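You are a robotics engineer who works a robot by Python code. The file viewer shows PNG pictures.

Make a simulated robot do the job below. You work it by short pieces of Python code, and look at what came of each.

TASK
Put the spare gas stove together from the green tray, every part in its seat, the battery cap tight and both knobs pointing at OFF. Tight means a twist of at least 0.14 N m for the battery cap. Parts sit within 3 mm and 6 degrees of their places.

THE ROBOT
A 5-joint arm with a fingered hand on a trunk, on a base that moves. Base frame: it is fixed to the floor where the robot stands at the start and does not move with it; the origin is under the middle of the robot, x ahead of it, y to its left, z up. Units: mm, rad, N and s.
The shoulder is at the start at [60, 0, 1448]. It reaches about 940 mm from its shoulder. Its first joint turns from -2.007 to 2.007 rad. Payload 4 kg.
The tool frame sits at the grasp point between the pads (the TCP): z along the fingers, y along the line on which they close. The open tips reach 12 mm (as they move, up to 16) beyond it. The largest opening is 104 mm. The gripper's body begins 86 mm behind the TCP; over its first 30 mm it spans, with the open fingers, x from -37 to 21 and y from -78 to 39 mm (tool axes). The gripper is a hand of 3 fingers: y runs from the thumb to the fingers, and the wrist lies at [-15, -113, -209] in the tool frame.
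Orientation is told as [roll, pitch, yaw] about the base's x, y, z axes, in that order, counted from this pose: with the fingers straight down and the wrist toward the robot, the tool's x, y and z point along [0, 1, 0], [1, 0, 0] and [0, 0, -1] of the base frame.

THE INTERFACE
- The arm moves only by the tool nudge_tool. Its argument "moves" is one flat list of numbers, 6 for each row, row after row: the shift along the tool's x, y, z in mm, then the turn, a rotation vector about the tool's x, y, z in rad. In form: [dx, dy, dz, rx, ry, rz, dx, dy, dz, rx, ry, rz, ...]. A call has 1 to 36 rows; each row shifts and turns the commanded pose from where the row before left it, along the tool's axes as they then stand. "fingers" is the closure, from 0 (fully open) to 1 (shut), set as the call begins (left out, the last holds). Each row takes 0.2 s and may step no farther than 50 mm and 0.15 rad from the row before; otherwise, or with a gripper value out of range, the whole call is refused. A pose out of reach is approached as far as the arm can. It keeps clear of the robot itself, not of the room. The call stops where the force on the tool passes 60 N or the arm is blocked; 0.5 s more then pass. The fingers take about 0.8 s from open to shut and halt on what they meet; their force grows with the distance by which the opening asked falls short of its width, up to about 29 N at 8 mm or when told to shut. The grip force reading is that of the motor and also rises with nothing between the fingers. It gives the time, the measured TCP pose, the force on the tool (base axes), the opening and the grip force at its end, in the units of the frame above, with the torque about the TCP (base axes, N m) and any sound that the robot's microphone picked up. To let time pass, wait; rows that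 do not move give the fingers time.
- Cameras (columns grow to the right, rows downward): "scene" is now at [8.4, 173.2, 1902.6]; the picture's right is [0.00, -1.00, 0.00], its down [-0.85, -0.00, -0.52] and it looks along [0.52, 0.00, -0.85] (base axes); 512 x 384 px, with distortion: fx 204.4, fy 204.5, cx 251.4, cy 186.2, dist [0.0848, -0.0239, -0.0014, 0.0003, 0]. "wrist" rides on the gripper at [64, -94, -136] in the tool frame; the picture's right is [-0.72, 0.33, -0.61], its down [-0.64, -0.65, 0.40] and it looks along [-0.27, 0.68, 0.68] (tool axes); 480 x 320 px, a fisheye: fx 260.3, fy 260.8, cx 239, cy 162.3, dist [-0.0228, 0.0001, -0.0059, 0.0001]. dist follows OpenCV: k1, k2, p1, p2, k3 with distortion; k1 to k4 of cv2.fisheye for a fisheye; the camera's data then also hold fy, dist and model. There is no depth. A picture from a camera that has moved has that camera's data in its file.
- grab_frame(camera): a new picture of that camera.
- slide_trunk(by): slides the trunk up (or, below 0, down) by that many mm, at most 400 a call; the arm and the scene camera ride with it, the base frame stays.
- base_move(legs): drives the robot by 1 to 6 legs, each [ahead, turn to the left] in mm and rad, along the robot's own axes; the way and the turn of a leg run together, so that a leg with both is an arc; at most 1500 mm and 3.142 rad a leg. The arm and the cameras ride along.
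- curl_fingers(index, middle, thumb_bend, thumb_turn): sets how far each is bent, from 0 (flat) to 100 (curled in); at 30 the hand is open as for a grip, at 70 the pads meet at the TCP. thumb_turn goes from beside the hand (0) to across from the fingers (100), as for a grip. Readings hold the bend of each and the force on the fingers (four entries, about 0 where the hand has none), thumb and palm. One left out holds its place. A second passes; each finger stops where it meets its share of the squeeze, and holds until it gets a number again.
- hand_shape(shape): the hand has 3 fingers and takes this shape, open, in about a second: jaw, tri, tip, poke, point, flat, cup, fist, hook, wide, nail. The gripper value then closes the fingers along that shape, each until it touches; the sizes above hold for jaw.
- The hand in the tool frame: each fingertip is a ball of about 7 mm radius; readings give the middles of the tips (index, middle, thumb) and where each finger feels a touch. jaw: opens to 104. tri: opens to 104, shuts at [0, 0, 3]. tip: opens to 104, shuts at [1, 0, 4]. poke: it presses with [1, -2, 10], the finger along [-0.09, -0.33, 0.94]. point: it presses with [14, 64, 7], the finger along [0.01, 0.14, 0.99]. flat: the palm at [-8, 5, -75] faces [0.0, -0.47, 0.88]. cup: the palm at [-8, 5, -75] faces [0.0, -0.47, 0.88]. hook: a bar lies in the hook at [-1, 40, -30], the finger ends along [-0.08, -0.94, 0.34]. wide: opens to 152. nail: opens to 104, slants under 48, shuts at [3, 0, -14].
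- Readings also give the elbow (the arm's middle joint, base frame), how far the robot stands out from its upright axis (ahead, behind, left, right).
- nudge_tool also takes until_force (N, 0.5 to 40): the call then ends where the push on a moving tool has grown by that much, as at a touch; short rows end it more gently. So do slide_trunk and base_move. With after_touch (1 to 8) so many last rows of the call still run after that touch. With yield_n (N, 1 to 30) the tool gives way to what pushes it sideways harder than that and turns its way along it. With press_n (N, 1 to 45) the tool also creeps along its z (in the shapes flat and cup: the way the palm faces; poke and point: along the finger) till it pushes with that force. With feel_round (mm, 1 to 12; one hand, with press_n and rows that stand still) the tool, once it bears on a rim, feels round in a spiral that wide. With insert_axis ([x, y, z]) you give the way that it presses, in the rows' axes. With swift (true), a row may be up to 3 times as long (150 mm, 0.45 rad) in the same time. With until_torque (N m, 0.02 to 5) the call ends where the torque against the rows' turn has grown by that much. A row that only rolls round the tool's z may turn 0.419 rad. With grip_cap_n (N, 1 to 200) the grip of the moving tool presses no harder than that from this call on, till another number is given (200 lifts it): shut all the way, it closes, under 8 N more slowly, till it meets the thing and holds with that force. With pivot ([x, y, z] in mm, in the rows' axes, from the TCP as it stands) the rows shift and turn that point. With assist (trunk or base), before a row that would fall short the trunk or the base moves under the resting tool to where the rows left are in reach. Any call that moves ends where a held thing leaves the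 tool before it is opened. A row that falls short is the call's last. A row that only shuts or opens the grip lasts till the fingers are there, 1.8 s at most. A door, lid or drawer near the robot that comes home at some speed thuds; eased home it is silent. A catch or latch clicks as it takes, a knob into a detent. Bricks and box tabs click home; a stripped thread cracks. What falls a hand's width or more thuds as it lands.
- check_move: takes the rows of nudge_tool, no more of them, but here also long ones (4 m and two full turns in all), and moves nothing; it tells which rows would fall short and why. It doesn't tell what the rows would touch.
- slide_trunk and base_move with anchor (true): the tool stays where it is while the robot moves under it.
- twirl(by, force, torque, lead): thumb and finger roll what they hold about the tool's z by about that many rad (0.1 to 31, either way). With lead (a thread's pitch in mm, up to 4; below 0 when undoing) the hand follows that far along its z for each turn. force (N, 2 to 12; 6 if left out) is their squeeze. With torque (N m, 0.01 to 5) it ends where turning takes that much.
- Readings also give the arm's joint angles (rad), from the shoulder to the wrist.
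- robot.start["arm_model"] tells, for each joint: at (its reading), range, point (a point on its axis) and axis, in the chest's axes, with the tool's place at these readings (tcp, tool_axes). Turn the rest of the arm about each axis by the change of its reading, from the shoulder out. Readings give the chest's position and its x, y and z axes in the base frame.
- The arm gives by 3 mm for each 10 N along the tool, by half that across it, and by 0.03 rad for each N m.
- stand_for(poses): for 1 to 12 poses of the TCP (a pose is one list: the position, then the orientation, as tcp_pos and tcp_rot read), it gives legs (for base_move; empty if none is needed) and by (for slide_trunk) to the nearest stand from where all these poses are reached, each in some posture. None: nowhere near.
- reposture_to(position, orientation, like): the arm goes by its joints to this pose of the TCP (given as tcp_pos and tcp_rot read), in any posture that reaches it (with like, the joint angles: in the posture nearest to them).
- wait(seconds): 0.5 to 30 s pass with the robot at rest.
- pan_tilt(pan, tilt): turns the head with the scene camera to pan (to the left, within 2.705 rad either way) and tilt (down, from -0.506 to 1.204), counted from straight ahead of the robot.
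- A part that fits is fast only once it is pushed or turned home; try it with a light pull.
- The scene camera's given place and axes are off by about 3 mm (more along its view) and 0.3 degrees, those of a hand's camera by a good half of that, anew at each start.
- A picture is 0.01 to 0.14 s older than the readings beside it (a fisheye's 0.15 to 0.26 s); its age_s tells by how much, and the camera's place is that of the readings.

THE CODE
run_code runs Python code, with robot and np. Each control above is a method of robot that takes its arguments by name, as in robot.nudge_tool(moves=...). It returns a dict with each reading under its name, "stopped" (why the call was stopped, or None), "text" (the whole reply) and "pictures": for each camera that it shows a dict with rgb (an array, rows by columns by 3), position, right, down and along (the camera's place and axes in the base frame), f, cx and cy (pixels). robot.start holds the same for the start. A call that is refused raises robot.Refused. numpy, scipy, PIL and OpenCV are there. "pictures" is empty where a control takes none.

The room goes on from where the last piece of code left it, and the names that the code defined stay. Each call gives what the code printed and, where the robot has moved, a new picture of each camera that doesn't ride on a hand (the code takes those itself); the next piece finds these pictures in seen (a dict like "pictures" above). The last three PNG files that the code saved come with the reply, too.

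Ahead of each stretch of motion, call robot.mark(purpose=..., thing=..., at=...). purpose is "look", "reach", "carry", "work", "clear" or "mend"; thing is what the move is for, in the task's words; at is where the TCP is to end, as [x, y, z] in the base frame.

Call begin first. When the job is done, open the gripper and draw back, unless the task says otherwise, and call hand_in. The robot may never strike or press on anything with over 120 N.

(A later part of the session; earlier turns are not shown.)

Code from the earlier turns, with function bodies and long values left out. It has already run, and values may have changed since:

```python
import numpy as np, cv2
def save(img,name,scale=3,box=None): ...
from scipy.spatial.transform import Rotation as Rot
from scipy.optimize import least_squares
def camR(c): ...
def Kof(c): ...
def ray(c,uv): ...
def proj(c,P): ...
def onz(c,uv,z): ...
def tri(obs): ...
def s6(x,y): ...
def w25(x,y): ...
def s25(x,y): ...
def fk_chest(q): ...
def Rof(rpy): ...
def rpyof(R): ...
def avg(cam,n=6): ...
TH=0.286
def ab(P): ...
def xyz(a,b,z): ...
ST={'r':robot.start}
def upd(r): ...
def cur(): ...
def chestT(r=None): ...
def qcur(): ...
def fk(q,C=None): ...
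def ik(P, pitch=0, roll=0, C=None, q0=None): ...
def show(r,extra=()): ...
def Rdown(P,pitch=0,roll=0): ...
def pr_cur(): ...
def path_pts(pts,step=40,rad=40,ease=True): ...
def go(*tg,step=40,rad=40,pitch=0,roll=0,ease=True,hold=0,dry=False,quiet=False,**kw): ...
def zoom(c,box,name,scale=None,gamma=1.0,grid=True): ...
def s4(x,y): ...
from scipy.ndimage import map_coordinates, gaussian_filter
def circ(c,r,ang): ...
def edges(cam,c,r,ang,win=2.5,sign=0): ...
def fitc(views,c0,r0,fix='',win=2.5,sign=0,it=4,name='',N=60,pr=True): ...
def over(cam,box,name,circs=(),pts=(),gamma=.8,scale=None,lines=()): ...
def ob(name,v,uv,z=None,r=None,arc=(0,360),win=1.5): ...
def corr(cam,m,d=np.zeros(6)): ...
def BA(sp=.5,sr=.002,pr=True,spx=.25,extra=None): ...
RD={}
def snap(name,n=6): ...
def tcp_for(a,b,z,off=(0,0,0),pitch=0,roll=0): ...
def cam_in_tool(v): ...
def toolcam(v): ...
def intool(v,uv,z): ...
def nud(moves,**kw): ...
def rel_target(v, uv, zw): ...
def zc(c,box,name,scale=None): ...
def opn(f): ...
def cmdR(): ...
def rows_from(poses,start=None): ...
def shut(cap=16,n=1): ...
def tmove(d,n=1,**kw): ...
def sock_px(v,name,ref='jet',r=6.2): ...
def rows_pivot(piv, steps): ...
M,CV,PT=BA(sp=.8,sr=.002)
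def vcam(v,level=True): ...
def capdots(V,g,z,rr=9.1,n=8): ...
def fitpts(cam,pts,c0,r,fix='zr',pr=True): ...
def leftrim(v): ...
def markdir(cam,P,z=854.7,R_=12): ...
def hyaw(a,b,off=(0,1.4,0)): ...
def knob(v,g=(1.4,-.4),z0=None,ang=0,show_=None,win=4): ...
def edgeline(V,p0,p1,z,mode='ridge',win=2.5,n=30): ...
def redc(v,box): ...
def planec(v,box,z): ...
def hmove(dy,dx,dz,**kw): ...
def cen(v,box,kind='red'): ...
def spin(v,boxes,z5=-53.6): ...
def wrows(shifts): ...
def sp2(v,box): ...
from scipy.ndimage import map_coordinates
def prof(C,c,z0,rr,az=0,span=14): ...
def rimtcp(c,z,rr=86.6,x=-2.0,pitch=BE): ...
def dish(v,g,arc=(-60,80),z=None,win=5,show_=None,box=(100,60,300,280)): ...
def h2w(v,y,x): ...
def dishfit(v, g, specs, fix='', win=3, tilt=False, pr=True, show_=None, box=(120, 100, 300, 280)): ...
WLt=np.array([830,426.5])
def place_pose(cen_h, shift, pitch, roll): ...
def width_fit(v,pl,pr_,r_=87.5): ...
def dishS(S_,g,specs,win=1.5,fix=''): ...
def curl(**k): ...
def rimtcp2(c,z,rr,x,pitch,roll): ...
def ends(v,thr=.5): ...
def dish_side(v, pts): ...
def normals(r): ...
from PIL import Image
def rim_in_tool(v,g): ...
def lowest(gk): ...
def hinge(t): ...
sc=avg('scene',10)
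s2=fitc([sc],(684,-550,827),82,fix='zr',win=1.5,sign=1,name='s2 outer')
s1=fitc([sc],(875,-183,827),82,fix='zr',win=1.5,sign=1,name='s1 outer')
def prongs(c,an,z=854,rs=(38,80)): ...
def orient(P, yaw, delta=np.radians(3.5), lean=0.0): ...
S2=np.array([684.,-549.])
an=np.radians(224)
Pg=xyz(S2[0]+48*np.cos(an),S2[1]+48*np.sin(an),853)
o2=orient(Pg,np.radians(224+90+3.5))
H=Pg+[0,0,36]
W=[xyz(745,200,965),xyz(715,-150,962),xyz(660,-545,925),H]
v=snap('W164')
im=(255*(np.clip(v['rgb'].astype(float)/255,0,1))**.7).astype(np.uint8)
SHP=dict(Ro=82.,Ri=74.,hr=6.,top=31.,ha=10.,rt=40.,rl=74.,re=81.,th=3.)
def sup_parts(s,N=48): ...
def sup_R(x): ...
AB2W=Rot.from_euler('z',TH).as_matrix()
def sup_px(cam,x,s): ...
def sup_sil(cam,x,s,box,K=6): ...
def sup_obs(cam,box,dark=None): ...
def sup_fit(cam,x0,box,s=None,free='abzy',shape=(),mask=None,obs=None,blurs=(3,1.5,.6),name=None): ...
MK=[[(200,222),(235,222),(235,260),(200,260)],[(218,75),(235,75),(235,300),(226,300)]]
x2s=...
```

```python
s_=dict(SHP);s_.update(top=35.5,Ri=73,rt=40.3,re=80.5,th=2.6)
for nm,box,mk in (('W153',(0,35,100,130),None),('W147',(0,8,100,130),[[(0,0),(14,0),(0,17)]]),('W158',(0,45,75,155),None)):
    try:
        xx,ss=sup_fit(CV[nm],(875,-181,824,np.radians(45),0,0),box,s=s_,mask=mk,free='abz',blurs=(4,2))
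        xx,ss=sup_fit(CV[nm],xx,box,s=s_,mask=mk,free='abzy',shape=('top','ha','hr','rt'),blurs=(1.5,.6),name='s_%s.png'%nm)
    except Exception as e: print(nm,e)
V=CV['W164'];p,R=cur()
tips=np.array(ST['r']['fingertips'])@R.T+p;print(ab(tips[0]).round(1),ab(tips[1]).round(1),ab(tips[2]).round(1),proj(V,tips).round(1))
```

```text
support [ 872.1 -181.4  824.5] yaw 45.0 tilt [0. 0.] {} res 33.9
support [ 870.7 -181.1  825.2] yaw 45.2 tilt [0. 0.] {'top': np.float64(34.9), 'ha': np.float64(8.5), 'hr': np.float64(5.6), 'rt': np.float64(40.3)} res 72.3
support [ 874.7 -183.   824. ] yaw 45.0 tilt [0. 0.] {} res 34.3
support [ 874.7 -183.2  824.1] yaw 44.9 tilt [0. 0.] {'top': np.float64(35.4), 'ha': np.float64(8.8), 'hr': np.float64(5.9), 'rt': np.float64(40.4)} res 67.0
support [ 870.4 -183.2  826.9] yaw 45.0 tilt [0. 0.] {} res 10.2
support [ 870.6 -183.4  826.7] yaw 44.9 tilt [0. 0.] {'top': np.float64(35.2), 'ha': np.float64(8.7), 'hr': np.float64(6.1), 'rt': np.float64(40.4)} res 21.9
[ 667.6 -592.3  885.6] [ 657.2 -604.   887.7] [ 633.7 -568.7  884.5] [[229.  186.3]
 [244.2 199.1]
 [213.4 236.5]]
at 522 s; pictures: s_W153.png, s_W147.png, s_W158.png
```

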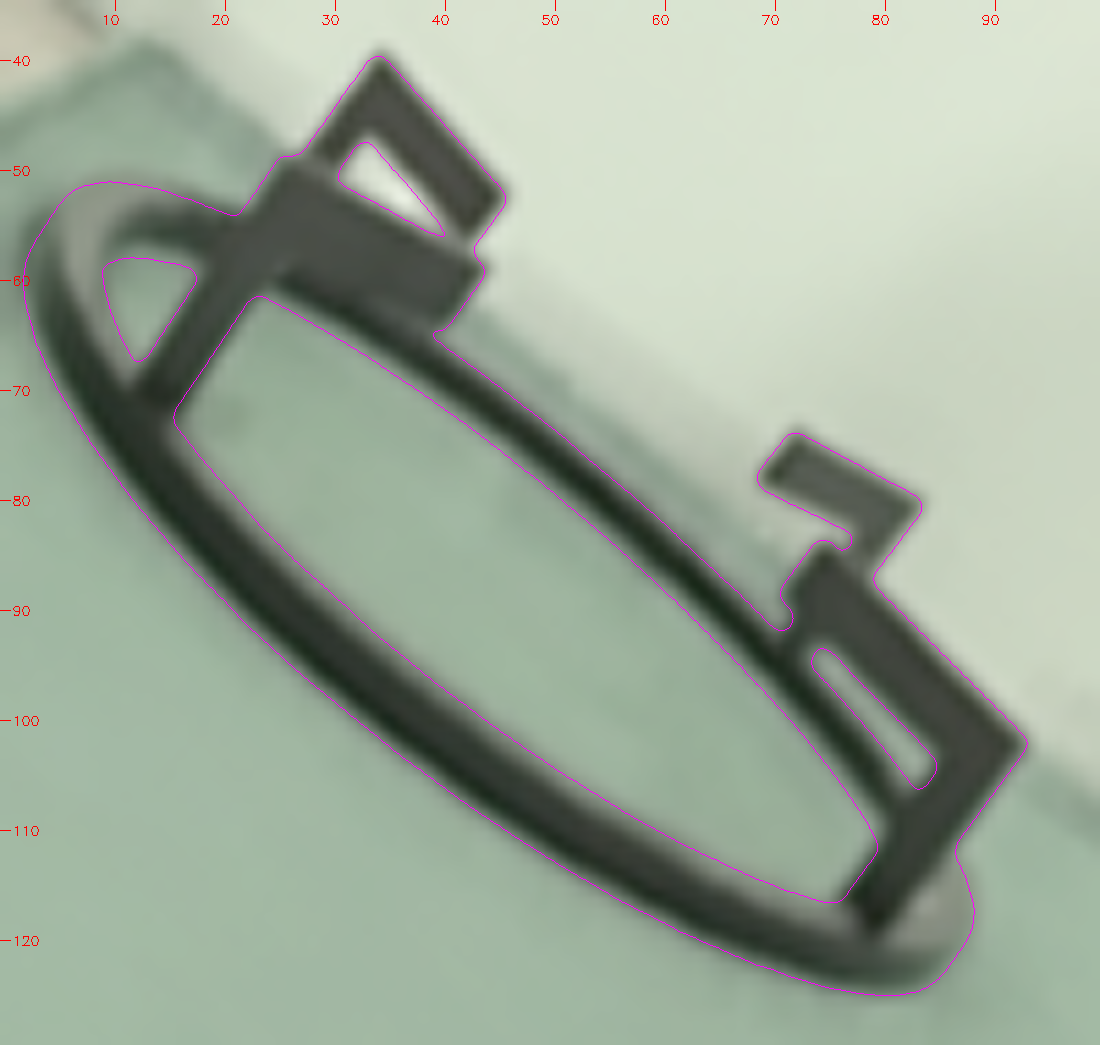

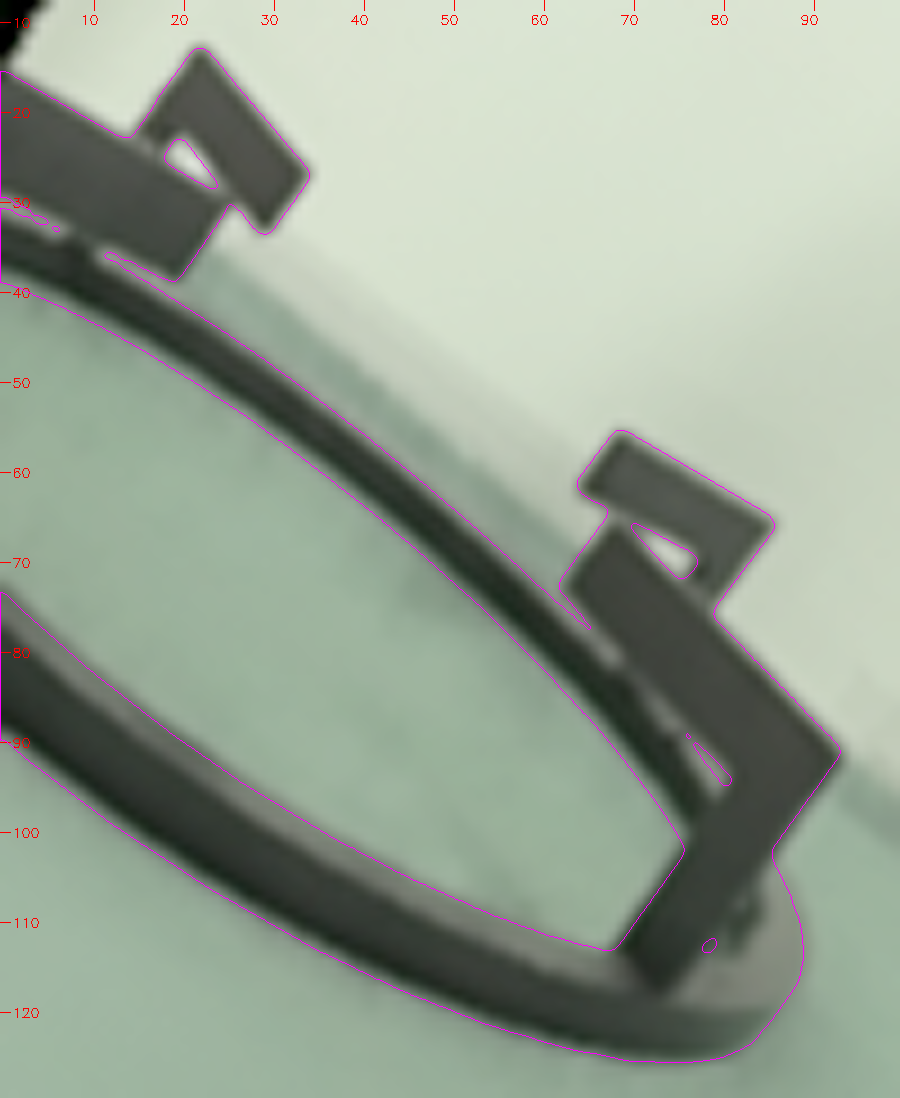

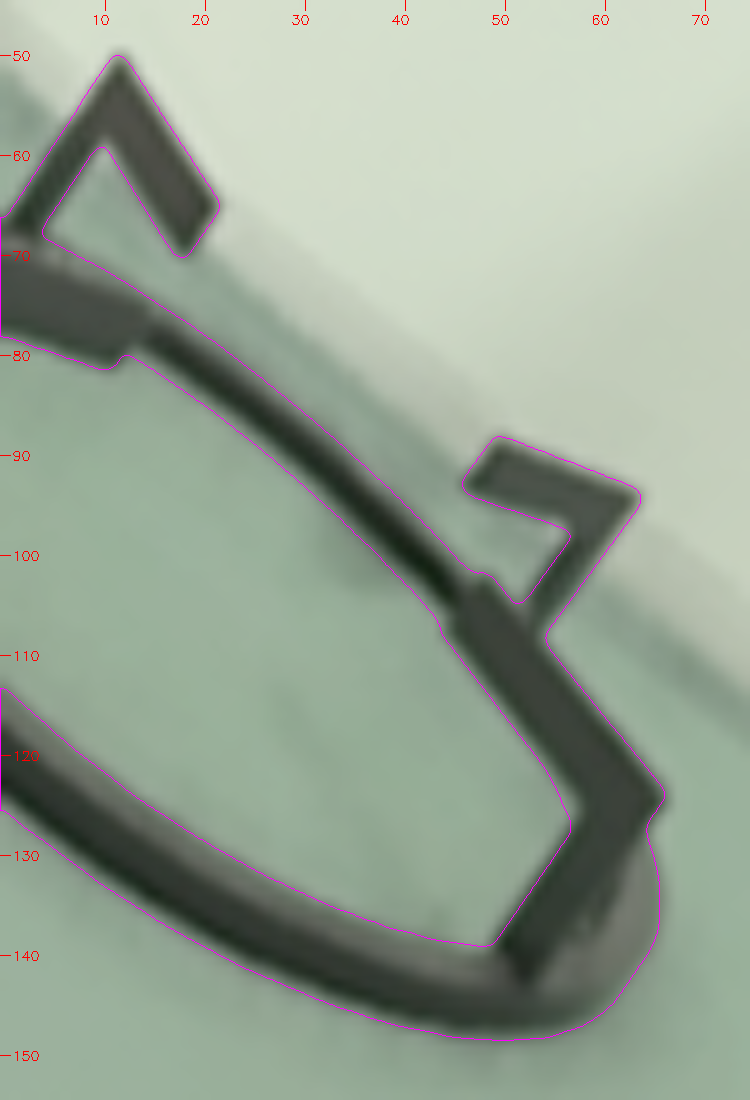

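```python
SHP.update(top=35.3,ha=8.8,Ri=73.,rt=40.3,re=80.5,th=2.7)
S2=np.array([685.7,-550.5]);an=np.radians(223.6)
Pi=xyz(S2[0]+45*np.cos(an),S2[1]+45*np.sin(an),0)
Rg=Rdown(cur()[0],*o2);Pg=Pi-Rg@[6,-.5,3.6];Pg[2]=858.4;print(ab(Pg).round(1))
r=go(Pg+[0,0,12],Pg,step=9,rad=6,pitch=o2[0],roll=o2[1],hold=1)
v=snap('W165')
xx,_=sup_fit(CV['W165'],(685.2,-552.4,827,np.radians(43.6),0,0),(20,50,235,300),mask=[[(200,215),(240,215),(240,260),(200,260)],[(218,50),(240,50),(240,300),(226,300)]],free='abzy',name='f.png')
zoom(CV['W165'],(180,160,280,260),'w.png',gamma=.6)
```

```text
[ 649.7 -585.7  858.4]
t 523.8 stop None | ab [ 648.9 -586.2  857.9] rot [-0.156, -0.058, -0.449] F [-0.2, 0.3, 0.6] T [-0.03, 0.0, -0.03] gap 25.1 gf 0.1 ff [0.0, 0.0, 0.0, 0.1, 0.1, 0.1]
    joints allow a turn about the tool's z of [0.0, 0.0]
   err [-0.6 -0.7 -0.5]
snap W165 fk-read [-0.2  1.4 -0.1] [-1.6  1.2 -1.4]
support [ 686.6 -552.2  825.7] yaw 43.9 tilt [0. 0.] {} res 444.6
at 524 s; pictures: scene, f.png, w.png
```

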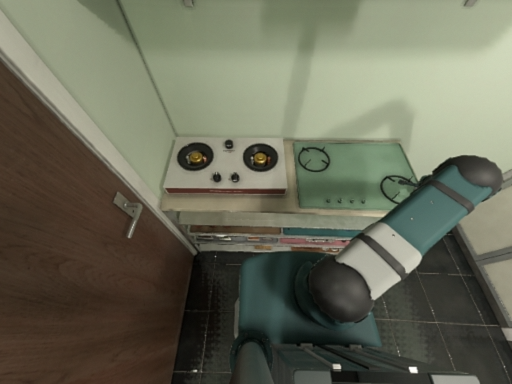

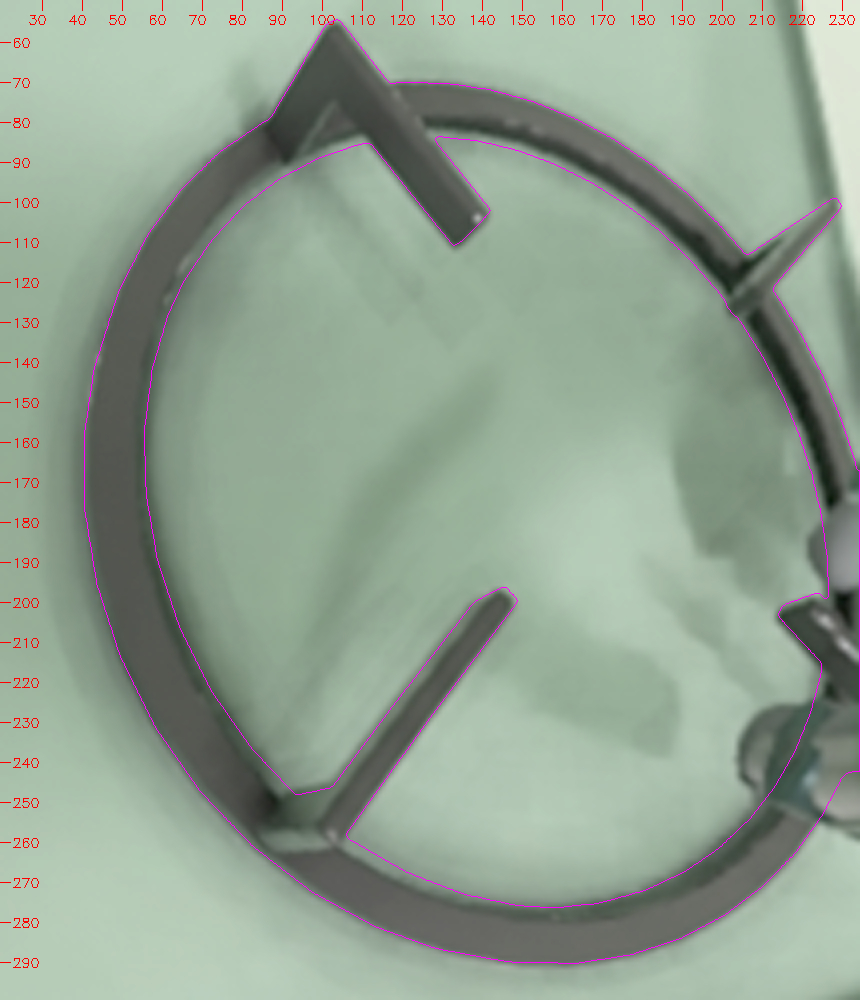

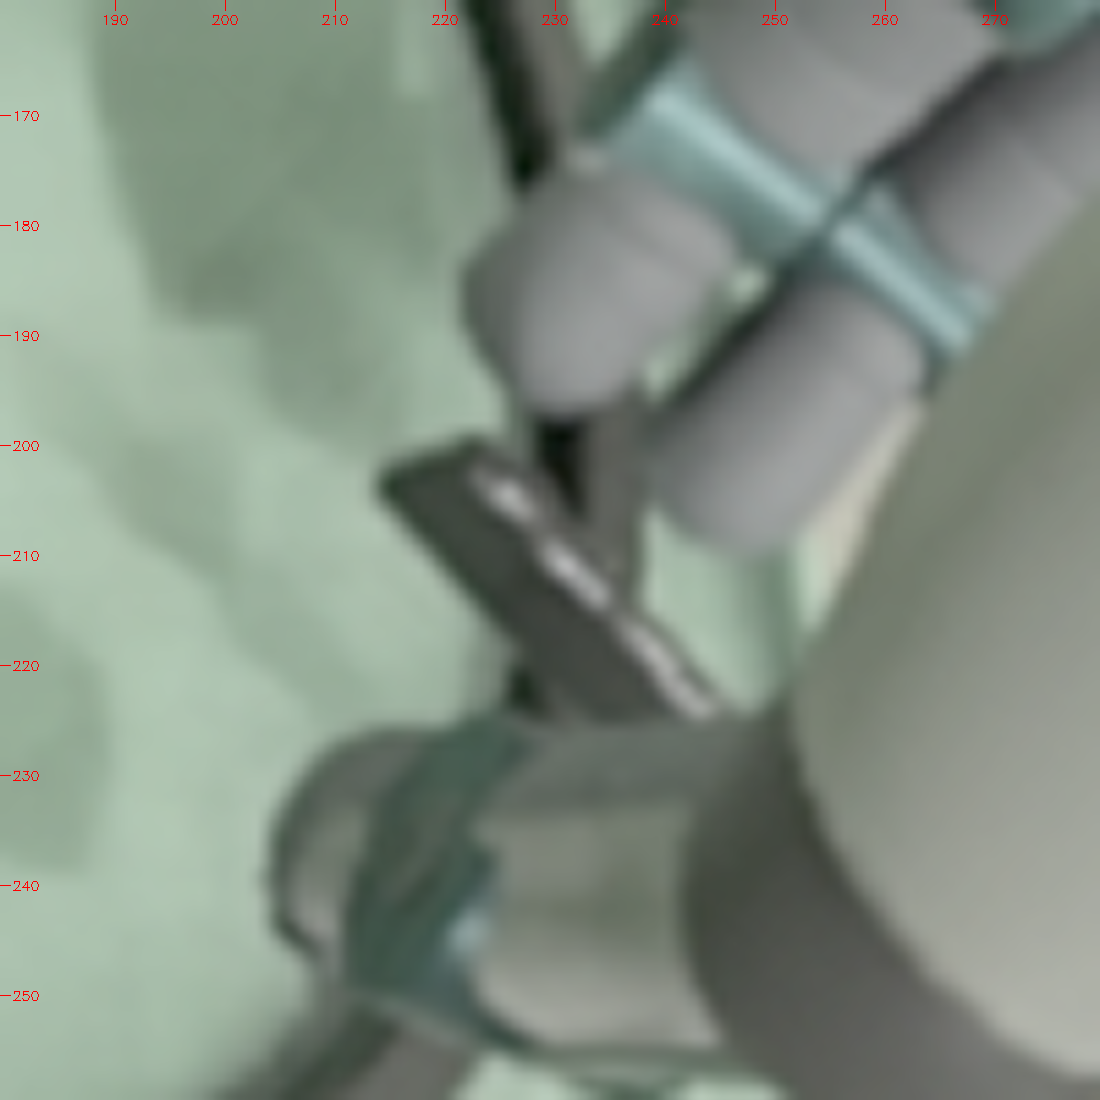

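```python
r=shut(29,2)
robot.mark(purpose='carry',thing='first pan support onto the left drip dish',at=[float(x) for x in xyz(866,392,932)])
r=nud(wrows([(0,0,3),(0,0,6),(0,0,6),(0,0,3),(0,0,0),(0,0,0),(0,0,0)]));print(r['fingertips'])
v=snap('W166')
MK2=[[(205,185),(240,185),(240,260),(205,260)],[(215,40),(240,40),(240,300),(226,300)]]
x0=xx+[0,0,16,0.06,0,0]
xh,_=sup_fit(CV['W166'],x0,(20,45,235,305),mask=MK2,free='abzypq',name='f.png',blurs=(5,3,1.5,.6))
```

```text
t 525.4 stop None | ab [ 648.4 -586.3  857.8] rot [-0.156, -0.058, -0.449] F [-0.2, -0.3, -0.2] T [-0.03, -0.01, -0.06] gap 0.0 gf 29.0 ff [15.1, 7.9, 0.1, 0.0, 23.0, 0.0]
    mean force [-0.01, -0.14, 0.06]
    touch [[7.8, 1.8, 3.8], [-9.7, 0.6, 4.3], [-0.3, -2.1, 2.8]]
    joints allow a turn about the tool's z of [0.0, 0.0]
   tips [[8.3, 5.9, 4.6], [-11.2, 6.7, 3.9], [1.0, -6.6, 3.5]]
t 527.5 stop None | ab [ 649.8 -585.9  876.4] rot [-0.158, -0.058, -0.448] F [-0.3, 1.1, -1.9] T [-0.05, 0.04, -0.02] gap 0.0 gf 29.3 ff [18.0, 9.6, 0.0, 0.0, 27.6, 0.0]
    mean force [0.03, -0.08, -1.65]
    touch [[5.7, 3.3, 3.1], [-13.6, 0.4, 2.5], [-0.1, -2.2, 2.6]]
    joints allow a turn about the tool's z of [0.0, 0.0]
[[6.1, 7.0, 4.2], [-12.7, 5.2, 3.1], [0.2, -6.0, 3.2]]
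snap W166 fk-read [-0.9  0.6  0.5] [ 0.3  0.4 -2.4]
support [ 683.4 -558.9  838.6] yaw 40.6 tilt [-5.8  6.2] {} res 892.7
at 528 s; pictures: scene, f.png
```

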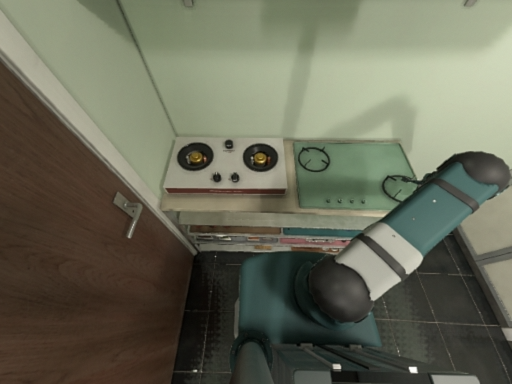

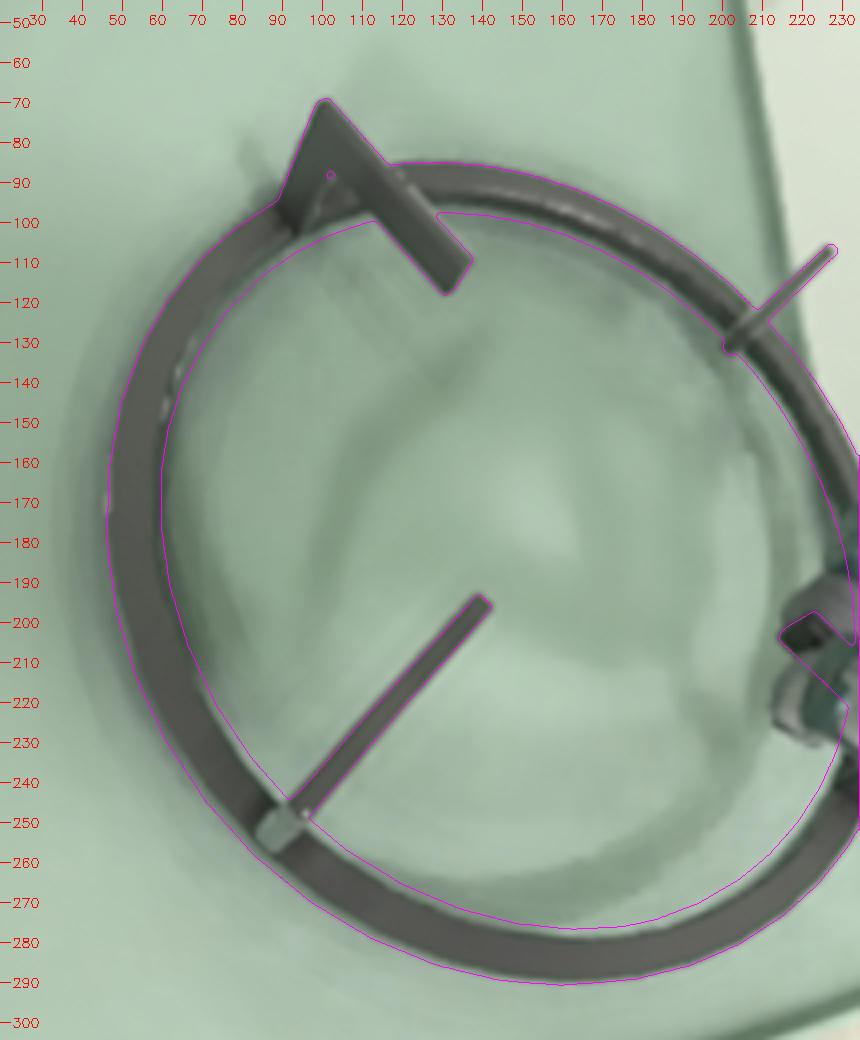

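```python
r=nud(wrows([(0,0,4),(0,0,8),(0,0,8),(0,0,4),(0,0,0),(0,0,0),(0,0,0)]));print(r['fingertips'])
v=snap('W167')
xh2,_=sup_fit(CV['W167'],xh+[0,0,23,0,-.02,.02],(20,45,235,310),mask=MK2,free='abzypq',name='f.png',blurs=(5,3,1.5,.6))
```

```text
t 529.0 stop None | ab [ 648.5 -585.2  899.9] rot [-0.158, -0.058, -0.448] F [-0.9, -0.4, -2.5] T [-0.08, 0.07, -0.03] gap 0.0 gf 28.9 ff [17.0, 10.3, 0.0, 0.0, 27.3, 0.1]
    mean force [0.1, -0.27, -1.81]
    touch [[7.3, 3.0, 3.2], [-9.8, 1.3, 3.3], [1.4, -2.6, 3.2]]
    joints allow a turn about the tool's z of [0.0, 0.0]
[[6.1, 7.0, 4.2], [-10.7, 5.1, 4.4], [0.5, -6.3, 2.9]]
snap W167 fk-read [-0.5 -0.7 -0.8] [-0.8  1.2 -2.8]
support [ 682.7 -558.   860.1] yaw 41.7 tilt [-7.3  6.8] {} res 1066.2
at 529 s; pictures: scene, f.png
```

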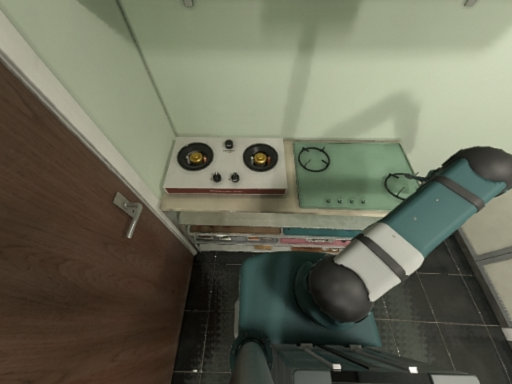

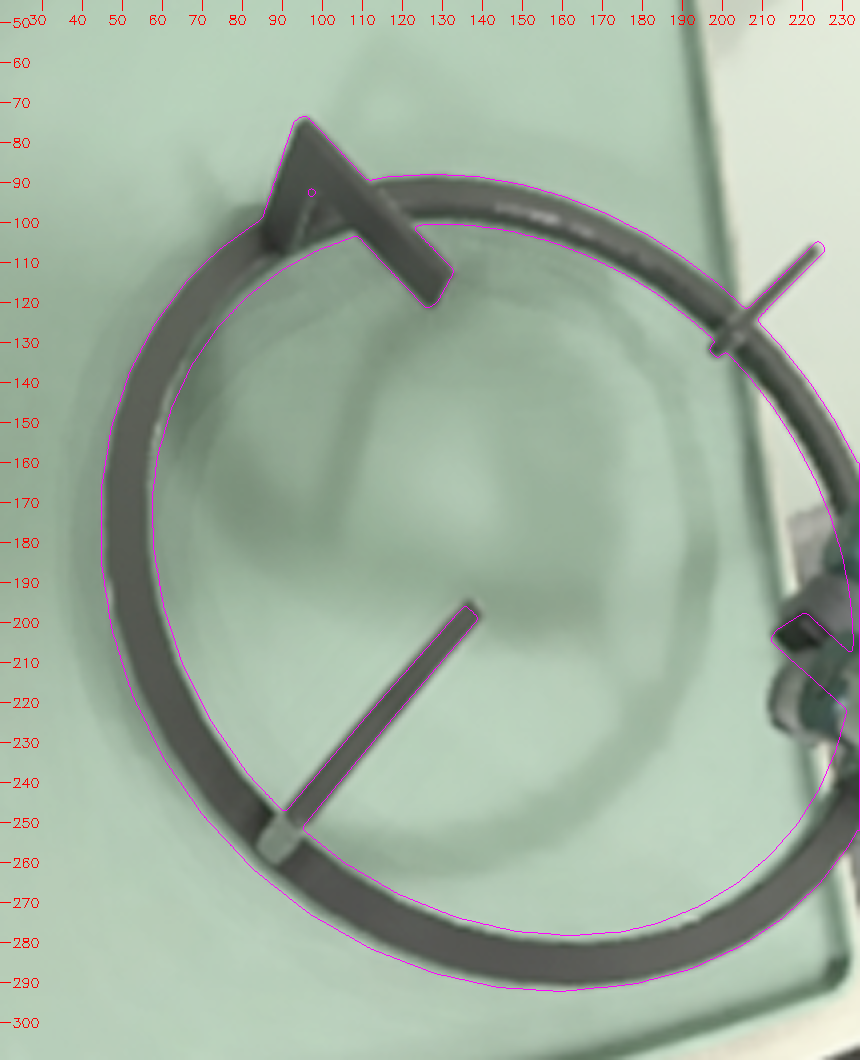

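```python
def inhand(v,x):
    p=np.array(RD[v]['tcp_pos']);R=Rof(RD[v]['tcp_rot'])
    return R.T@(xyz(*x[:3])-p),R.T@AB2W@sup_R(x)
def sup_at(P,pitch,roll,ih):
    R=Rdown(P,pitch,roll);Rs=AB2W.T@R@ih[1];c=ab(P+R@ih[0]);n=Rs[:,2]
    tv=np.cross([0,0,1.],n);tv=tv/max(np.linalg.norm(tv),1e-9)*np.arccos(n[2]);Rz=Rot.from_rotvec(-tv).as_matrix()@Rs
    return np.r_[c,np.arctan2(Rz[1,0],Rz[0,0]),tv[:2]]
ih=inhand('W167',xh2);print(ih[0].round(1))
OFFT=np.array([-1.7,1.5,-.6])   # camera-based minus true, tool frame
iht=(ih[0]-OFFT,ih[1])
DL=np.array([831.,427.3])
def f(y):
    x=sup_at(xyz(y[0],y[1],992),y[2],y[3],iht);u=np.array([np.cos(x[3]),np.sin(x[3])])
    return [x[0]-DL[0],x[1]-DL[1],(x[3]-np.radians(134))*100,(x[4:]@u)*100]
y=least_squares(f,[860,392,.08,-.35]).x;H=xyz(y[0],y[1],992);oL=y[2:];x=sup_at(H,*oL,iht)
print(y[:2].round(1),np.degrees(oL).round(1),x[:3].round(1),np.degrees(x[3:]).round(1))
W=[xyz(675,-520,975),xyz(735,-220,1025),xyz(835,300,1025),H]
print(go(*W,step=36,rad=80,pitch=oL[0],roll=oL[1],dry=True)['text'][:200])
r=go(*W,step=36,rad=80,pitch=oL[0],roll=oL[1],hold=1);print(r['fingertips'])
v=snap('W168')
im=(255*(np.clip(v['rgb'].astype(float)/255,0,1))**.6).astype(np.uint8)
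Image.fromarray(im).resize((1440,960),Image.BICUBIC).save('w.png')
```

```text
[48.9  4.8 32.8]
[859.6 397.5] [  4.  -21.6] [831.  427.3 947.5] [134.  -10.7 -10.4]
every row is in reach
fingertips at the last pose, as now bent (base frame): [[712.0, 632.0, 987.0], [726.0, 623.0, 991.0], [711.0, 618.0, 989.0]]
t 536.5 stop None | ab [861.5 397.1 992.6] rot [-0.244, -0.035, 1.163] F [0.6, -0.4, -1.3] T [0.0, -0.06, 0.0] gap 0.0 gf 28.4 ff [17.7, 11.0, 0.1, 0.0, 28.7, 0.1]
    touch [[5.5, 3.6, 3.7], [-12.7, 1.5, 2.4], [-1.4, -2.6, 3.8]]
    joints allow a turn about the tool's z of [0.0, 0.0]
   err [2.  0.2 0.6]
[[4.9, 6.1, 3.9], [-14.0, 4.3, 3.5], [-0.3, -6.2, 3.1]]
snap W168 fk-read [-1.3 -0.6 -0. ] [ 0.3  0.5 -0.3]
at 536 s; pictures: scene, w.png
```

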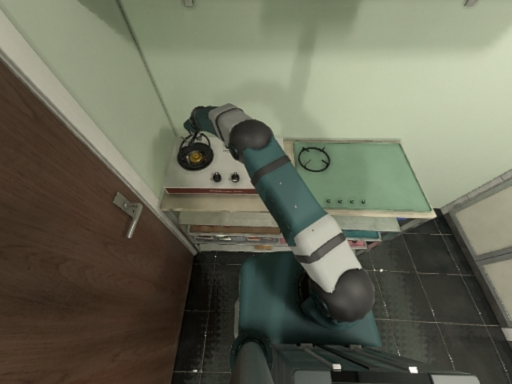

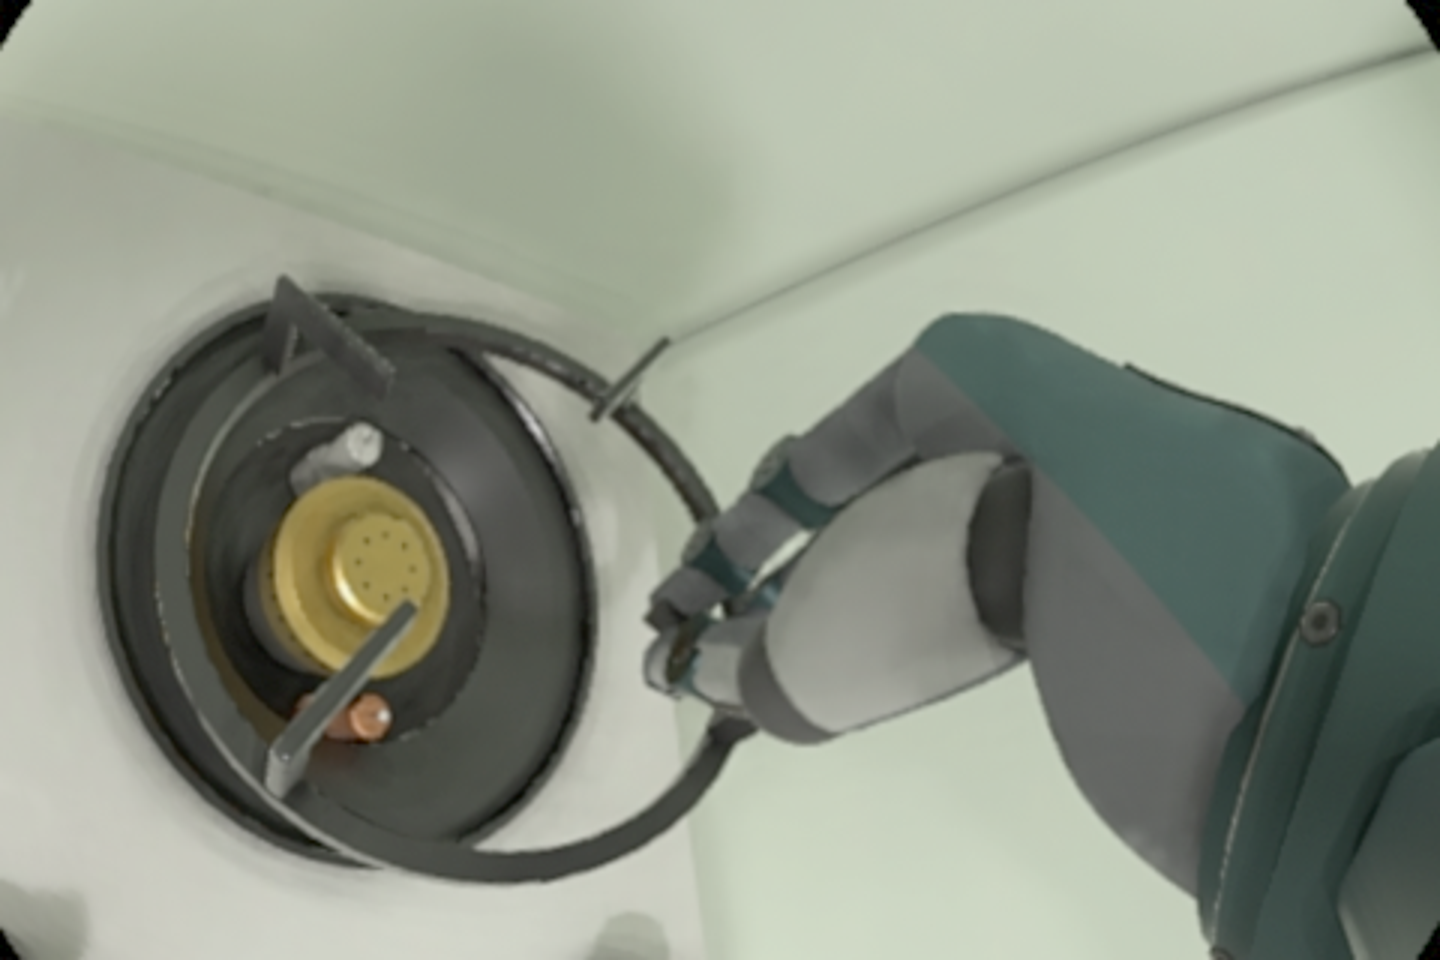

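```python
def sup_edges(s):
    E={}
    def arc(r_,z,a0,a1): 
        a=np.radians(np.linspace(a0,a1,max(4,int(abs(a1-a0)/3))));return np.c_[r_*np.cos(a),r_*np.sin(a),np.full(len(a),z)]
    E['arc']=arc
    def seg(k,p0,p1,n=10): return np.linspace(p0,p1,n)@Rot.from_euler('z',k*np.pi/2).as_matrix().T
    E['seg']=seg;return E
EE=sup_edges(SHP);arc,seg=EE['arc'],EE['seg']
def to_w(x,L): return (L@sup_R(x).T+x[:3])@AB2W.T
def wire(s=SHP):
    o=[arc(81.3,s['hr'],0,360),arc(s['Ri']+1,s['hr'],0,360)]
    for k in range(4):
        for t in (-1.4,1.4):
            o+=[seg(k,(s['rt'],t,s['top']),(s['re'],t,s['top'])),seg(k,(s['rt'],t,s['top']),(s['rt'],t,s['top']-s['ha']),4),seg(k,(s['re'],t,s['top']),(s['re'],t,s['hr']),7)]
    return np.vstack(o)
def draw(cam,box,name,sets,gamma=.5):
    im,k=zoom(cam,box,None,None,gamma);im=im.copy()
    for W_,col in sets:
        for p in proj(cam,W_): cv2.circle(im,tuple(int(u) for u in (p-box[:2]+.5)*k),1,col,-1)
    Image.fromarray(im).save(name)
p,R=cur();xp=sup_at(p,*pr_cur(),ih);print(xp[:3].round(1),np.degrees(xp[3:]).round(1))
V=CV['W168']
# silhouette fit on the parts seen against light ground
gq=V['rgb'].astype(float)[...,1];box=(25,85,262,300)
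from scipy.ndimage import grey_closing
bg=gaussian_filter(grey_closing(gq,size=(21,21)),2);O=np.clip((bg-gq)/np.maximum(bg-30,20),0,1)[85:300,25:262]
dsk=[tuple(q) for q in proj(V,circ((833,428,901),91,np.linspace(0,6.28,40))).round().astype(int)]
MK3=[dsk,[(226,172),(262,140),(262,262),(244,262),(250,238),(214,238),(212,200)]]
xs,_=sup_fit(V,xp,box,obs=np.clip(O-.1,0,1),mask=MK3,free='abzypq',blurs=(3,1.5,.6),s=dict(SHP,Ro=81.3,Ri=73.7))
draw(V,box,'f.png',[(to_w(xs,wire()),(255,0,255))])
```

```text
[835.2 427.2 949.1] [133.8 -10.7 -10.4]
support [845.9 421.3 941.3] yaw 138.6 tilt [-13.7 -14.4] {} res 124.7
at 536 s; pictures: f.png
```

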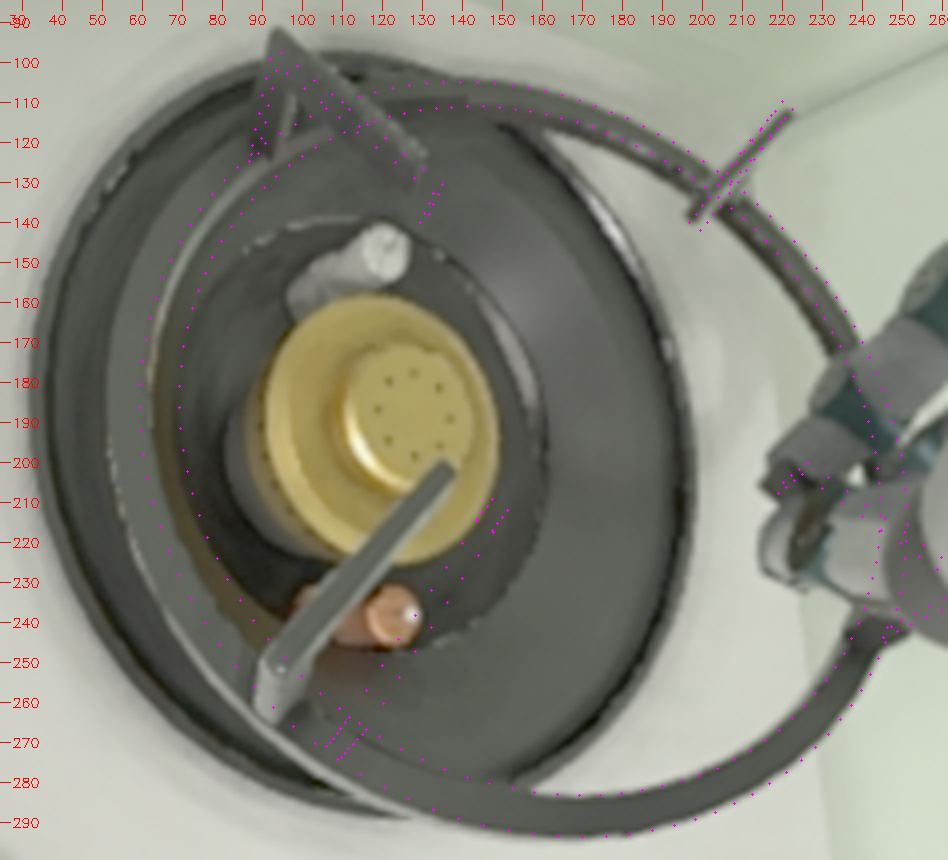

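```python
def kp(k,r_,z,t=0): return Rot.from_euler('z',k*np.pi/2).apply([r_,t,z])
def pnp(cam,x0,pts):
    L=np.array([p[0] for p in pts]);uv=np.array([p[1] for p in pts],float)
    s=least_squares(lambda x:(proj(cam,to_w(x,L))-uv).ravel(),x0,x_scale=[1,1,1,.01,.01,.01],loss='soft_l1');print('pnp',s.x[:3].round(1),np.degrees(s.x[3:]).round(1),s.fun.round(1));return s.x
def efit(cam,x0,curves,win=1.5,free=range(6),pr=True,it=5):
    x=np.array(x0,float);free=list(free);gi=gaussian_filter(cam['rgb'].astype(float)**.5,(.5,.5,0))
    for k in range(it):
        E=[];ww=max(.9,win*.8**k);s=np.arange(-ww,ww+.01,.1)
        for L in curves:
            p=proj(cam,to_w(x,L));t=np.gradient(p,axis=0);t/=np.linalg.norm(t,axis=1)[:,None];n=np.c_[t[:,1],-t[:,0]]
            q=p[:,None]+n[:,None]*s[None,:,None]
            d=np.linalg.norm([np.gradient(map_coordinates(gi[...,c],[q[...,1],q[...,0]],order=3,mode='nearest'),axis=1) for c in range(3)],axis=0);i=d.argmax(1)
            ok=(i>0)&(i<len(s)-1);E.append((L[ok],q[np.arange(len(L)),i][ok],n[ok]))
        def res(y):
            z=x.copy();z[free]=y;return np.concatenate([((proj(cam,to_w(z,L))-p)*n).sum(1) for L,p,n in E if len(L)])
        so=least_squares(res,x[free],loss='cauchy',f_scale=.35,x_scale=np.array([1,1,1,.01,.01,.01])[free]);x[free]=so.x
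    if pr: print('efit',x[:3].round(2),np.degrees(x[3:]).round(1),'n',len(so.fun),'of',sum(map(len,curves)),'mad',np.median(abs(so.fun)).round(2),[np.median(((proj(cam,to_w(x,L))-p)*n).sum(1)).round(1) if len(L) else None for L,p,n in E])
    return x
T_=SHP['top'];B_=T_-SHP['ha']
xs=pnp(V,xp,[(kp(0,80.5,T_),(94.3,92.3)),(kp(0,40.3,T_),(130.3,122.8)),(kp(0,40.3,B_),(128.3,131.0)),(kp(1,40.3,T_),(136.8,200.3)),(kp(1,80.5,T_),(93,251.3)),(kp(3,80.5,T_),(222.2,112.6)),(kp(3,40.3,B_),(197.5,139.3)),(kp(2,40.3,B_),(215.8,205.7))])
draw(V,box,'f.png',[(to_w(xs,wire()),(255,0,255))])
```

```text
pnp [839.5 421.9 944.7] [133.  -17.1 -15. ] [-0.7 -1.5  0.2  1.1 -0.8  1.1  0.8 -0.1 -0.1 -0.4  1.2 -0.3  0.   0.6 -0.4 -0.4]
at 536 s; pictures: f.png
```

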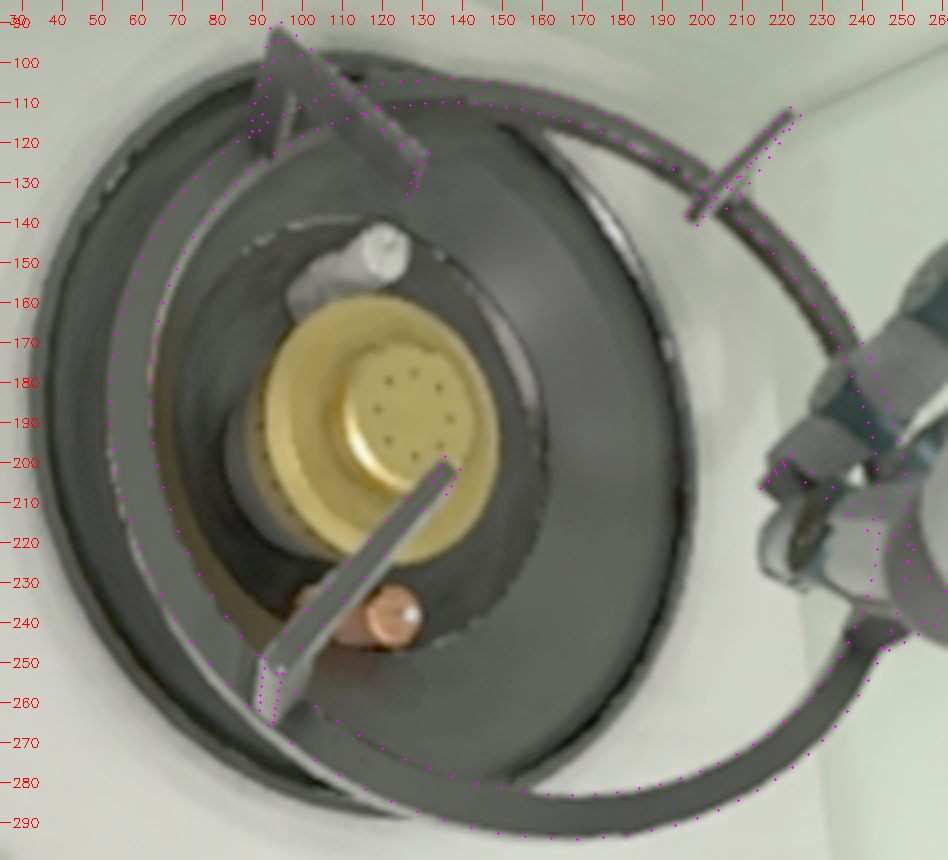

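```python
RO,RI=81.2,73.6
cv_=[arc(RO,6,-120,-95),arc(RO,6,-85,-25),arc(RO,6,10,60),arc(RO,6,105,170),arc(RI,6,105,170),arc(RI,6,10,70),arc(RI,0,-118,-98),arc(RI,0,-82,-60),
     seg(1,(42,-1.4,T_),(78,-1.4,T_)),seg(0,(44,-1.4,T_),(79,-1.4,T_))]
xs2=efit(V,xs,cv_)
# dish: outer top edge on the far/right side, outer bottom edge on the near side, hole
xd=efit(V,(833,428,883.5,0,0,0),[arc(87.5,19,-75,35),arc(87.5,19,60,200),arc(51.5,1.5,-70,60)],win=2.5,free=[0,1,2])
xd2=efit(V,xd,[arc(87.5,19,-75,35),arc(87.5,19,60,200),arc(84,19,70,190),arc(51.5,1.5,-70,60)],win=1.5,free=[0,1,2])
cr=fitc([(V,-70,100)],(833,428,900),31,fix='zr',name='crown');cr2=fitc([(V,0,360)],(833,428,911),16.5,fix='z',name='cap')
draw(V,box,'f.png',[(to_w(xs2,wire()),(255,0,255)),(to_w(xd2,np.vstack([arc(87.5,19,0,360),arc(84,19,0,360),arc(87.5,11,90,270),arc(51.5,1.5,0,360)])),(0,255,255)),(circ(cr[:3],cr[3],np.linspace(0,6.28,40)),(255,0,0)),(circ(cr2[:3],cr2[3],np.linspace(0,6.28,30)),(255,0,0))])
```

```text
efit [838.66 422.18 945.29] [133.3 -16.8 -14.7] n 105 of 139 mad 0.12 [np.float64(0.1), np.float64(-0.1), np.float64(0.1), np.float64(-0.1), np.float64(0.4), np.float64(-0.1), None, np.float64(0.7), np.float64(-0.0), np.float64(0.2)]
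efit [834.2  428.39 883.8 ] [0. 0. 0.] n 108 of 125 mad 0.14 [np.float64(0.1), np.float64(-0.1), np.float64(-0.2)]
efit [834.25 428.38 883.76] [0. 0. 0.] n 137 of 165 mad 0.19 [np.float64(0.0), np.float64(-0.0), np.float64(-0.2), np.float64(-0.2)]
crown [828.11 426.22 900.    31.  ] n 55 mad 0.22
cap [833.83 428.66 911.    17.69] n 44 mad 0.31
at 536 s; pictures: f.png
```

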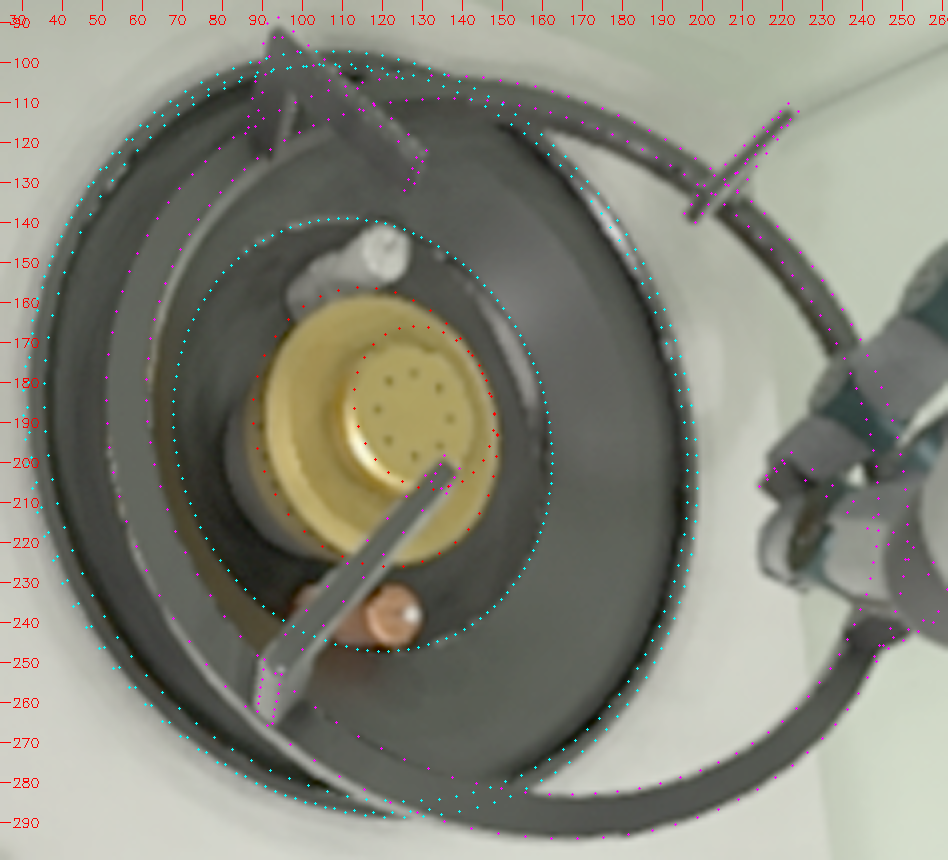

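```python
print('cap centre',ab(onz(V,np.array([[128.3,188.3]]),911.2))[0].round(1))
def plan_hinge(v,xs,xd,r_land=79.5):
    p=np.array(RD[v]['tcp_pos']);R=Rof(RD[v]['tcp_rot']);Rs=sup_R(xs);n=Rs[:,2]
    d=np.array([0,0,-1.])+n*n[2];d/=np.linalg.norm(d);L=xs[:3]+RO*d;u=np.r_[d[:2]/np.linalg.norm(d[:2]),0];t0=np.arccos(n[2]);ax=np.cross([0,0,1.],u)
    G=ab(p+R@(np.array([0,0,3.])+OFFT));C=np.r_[xd[:2],xd[2]+14.5]
    def tcp(t):
        rl=r_land+(RO-r_land)*(1-t/t0)
        return p+AB2W@(C+rl*u+Rot.from_rotvec(ax*(t-t0)).apply(G-L)-G)
    print('tilt',np.degrees(t0).round(1),'low edge',L.round(1),'dir',np.degrees(np.arctan2(u[1],u[0])).round(0),'grip in part',(Rs.T@(G-xs[:3])).round(1))
    return tcp,t0
tcp,t0=plan_hinge('W168',xs2,xd2)
W=[tcp(t0)+[0,0,8],tcp(t0)]+[tcp(np.radians(t)) for t in (17,12,6.5)];print([ab(w).round(1) for w in W])
r=go(*W,step=7,rad=5,pitch=oL[0],roll=oL[1],until_force=6,hold=1);print(r['fingertips'])
v=snap('W169')
zoom(v,(10,50,270,320),'w.png',gamma=.5)
```

```text
cap centre [830.8 426.5 911.2]
tilt 22.3 low edge [789.3 478.8 914.5] dir 131.0 grip in part [-50.5  -0.7  28.4]
[array([854.2, 406.6, 984.4]), array([854.2, 406.6, 976.4]), array([858.3, 401.9, 965.8]), array([861.5, 398.2, 955.3]), array([864.3, 395. , 943.3])]
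t 540.1 stop None | ab [862.5 394.5 941.9] rot [-0.244, -0.035, 1.161] F [-0.3, 0.7, -1.0] T [0.08, 0.11, -0.06] gap 0.0 gf 28.8 ff [20.5, 8.8, 0.0, 0.0, 28.9, 0.1]
    touch [[5.1, 2.2, 3.0], [-12.0, 0.8, 3.5], [-1.7, -1.8, 3.2]]
    joints allow a turn about the tool's z of [0.0, 0.0]
   err [-1.6 -1.  -1.4]
[[4.5, 6.3, 3.3], [-12.2, 6.5, 4.2], [-0.3, -6.2, 3.1]]
snap W169 fk-read [-1.1  1.5  1.6] [ 1.9 -1.  -0.2]
at 540 s; pictures: scene, w.png
```

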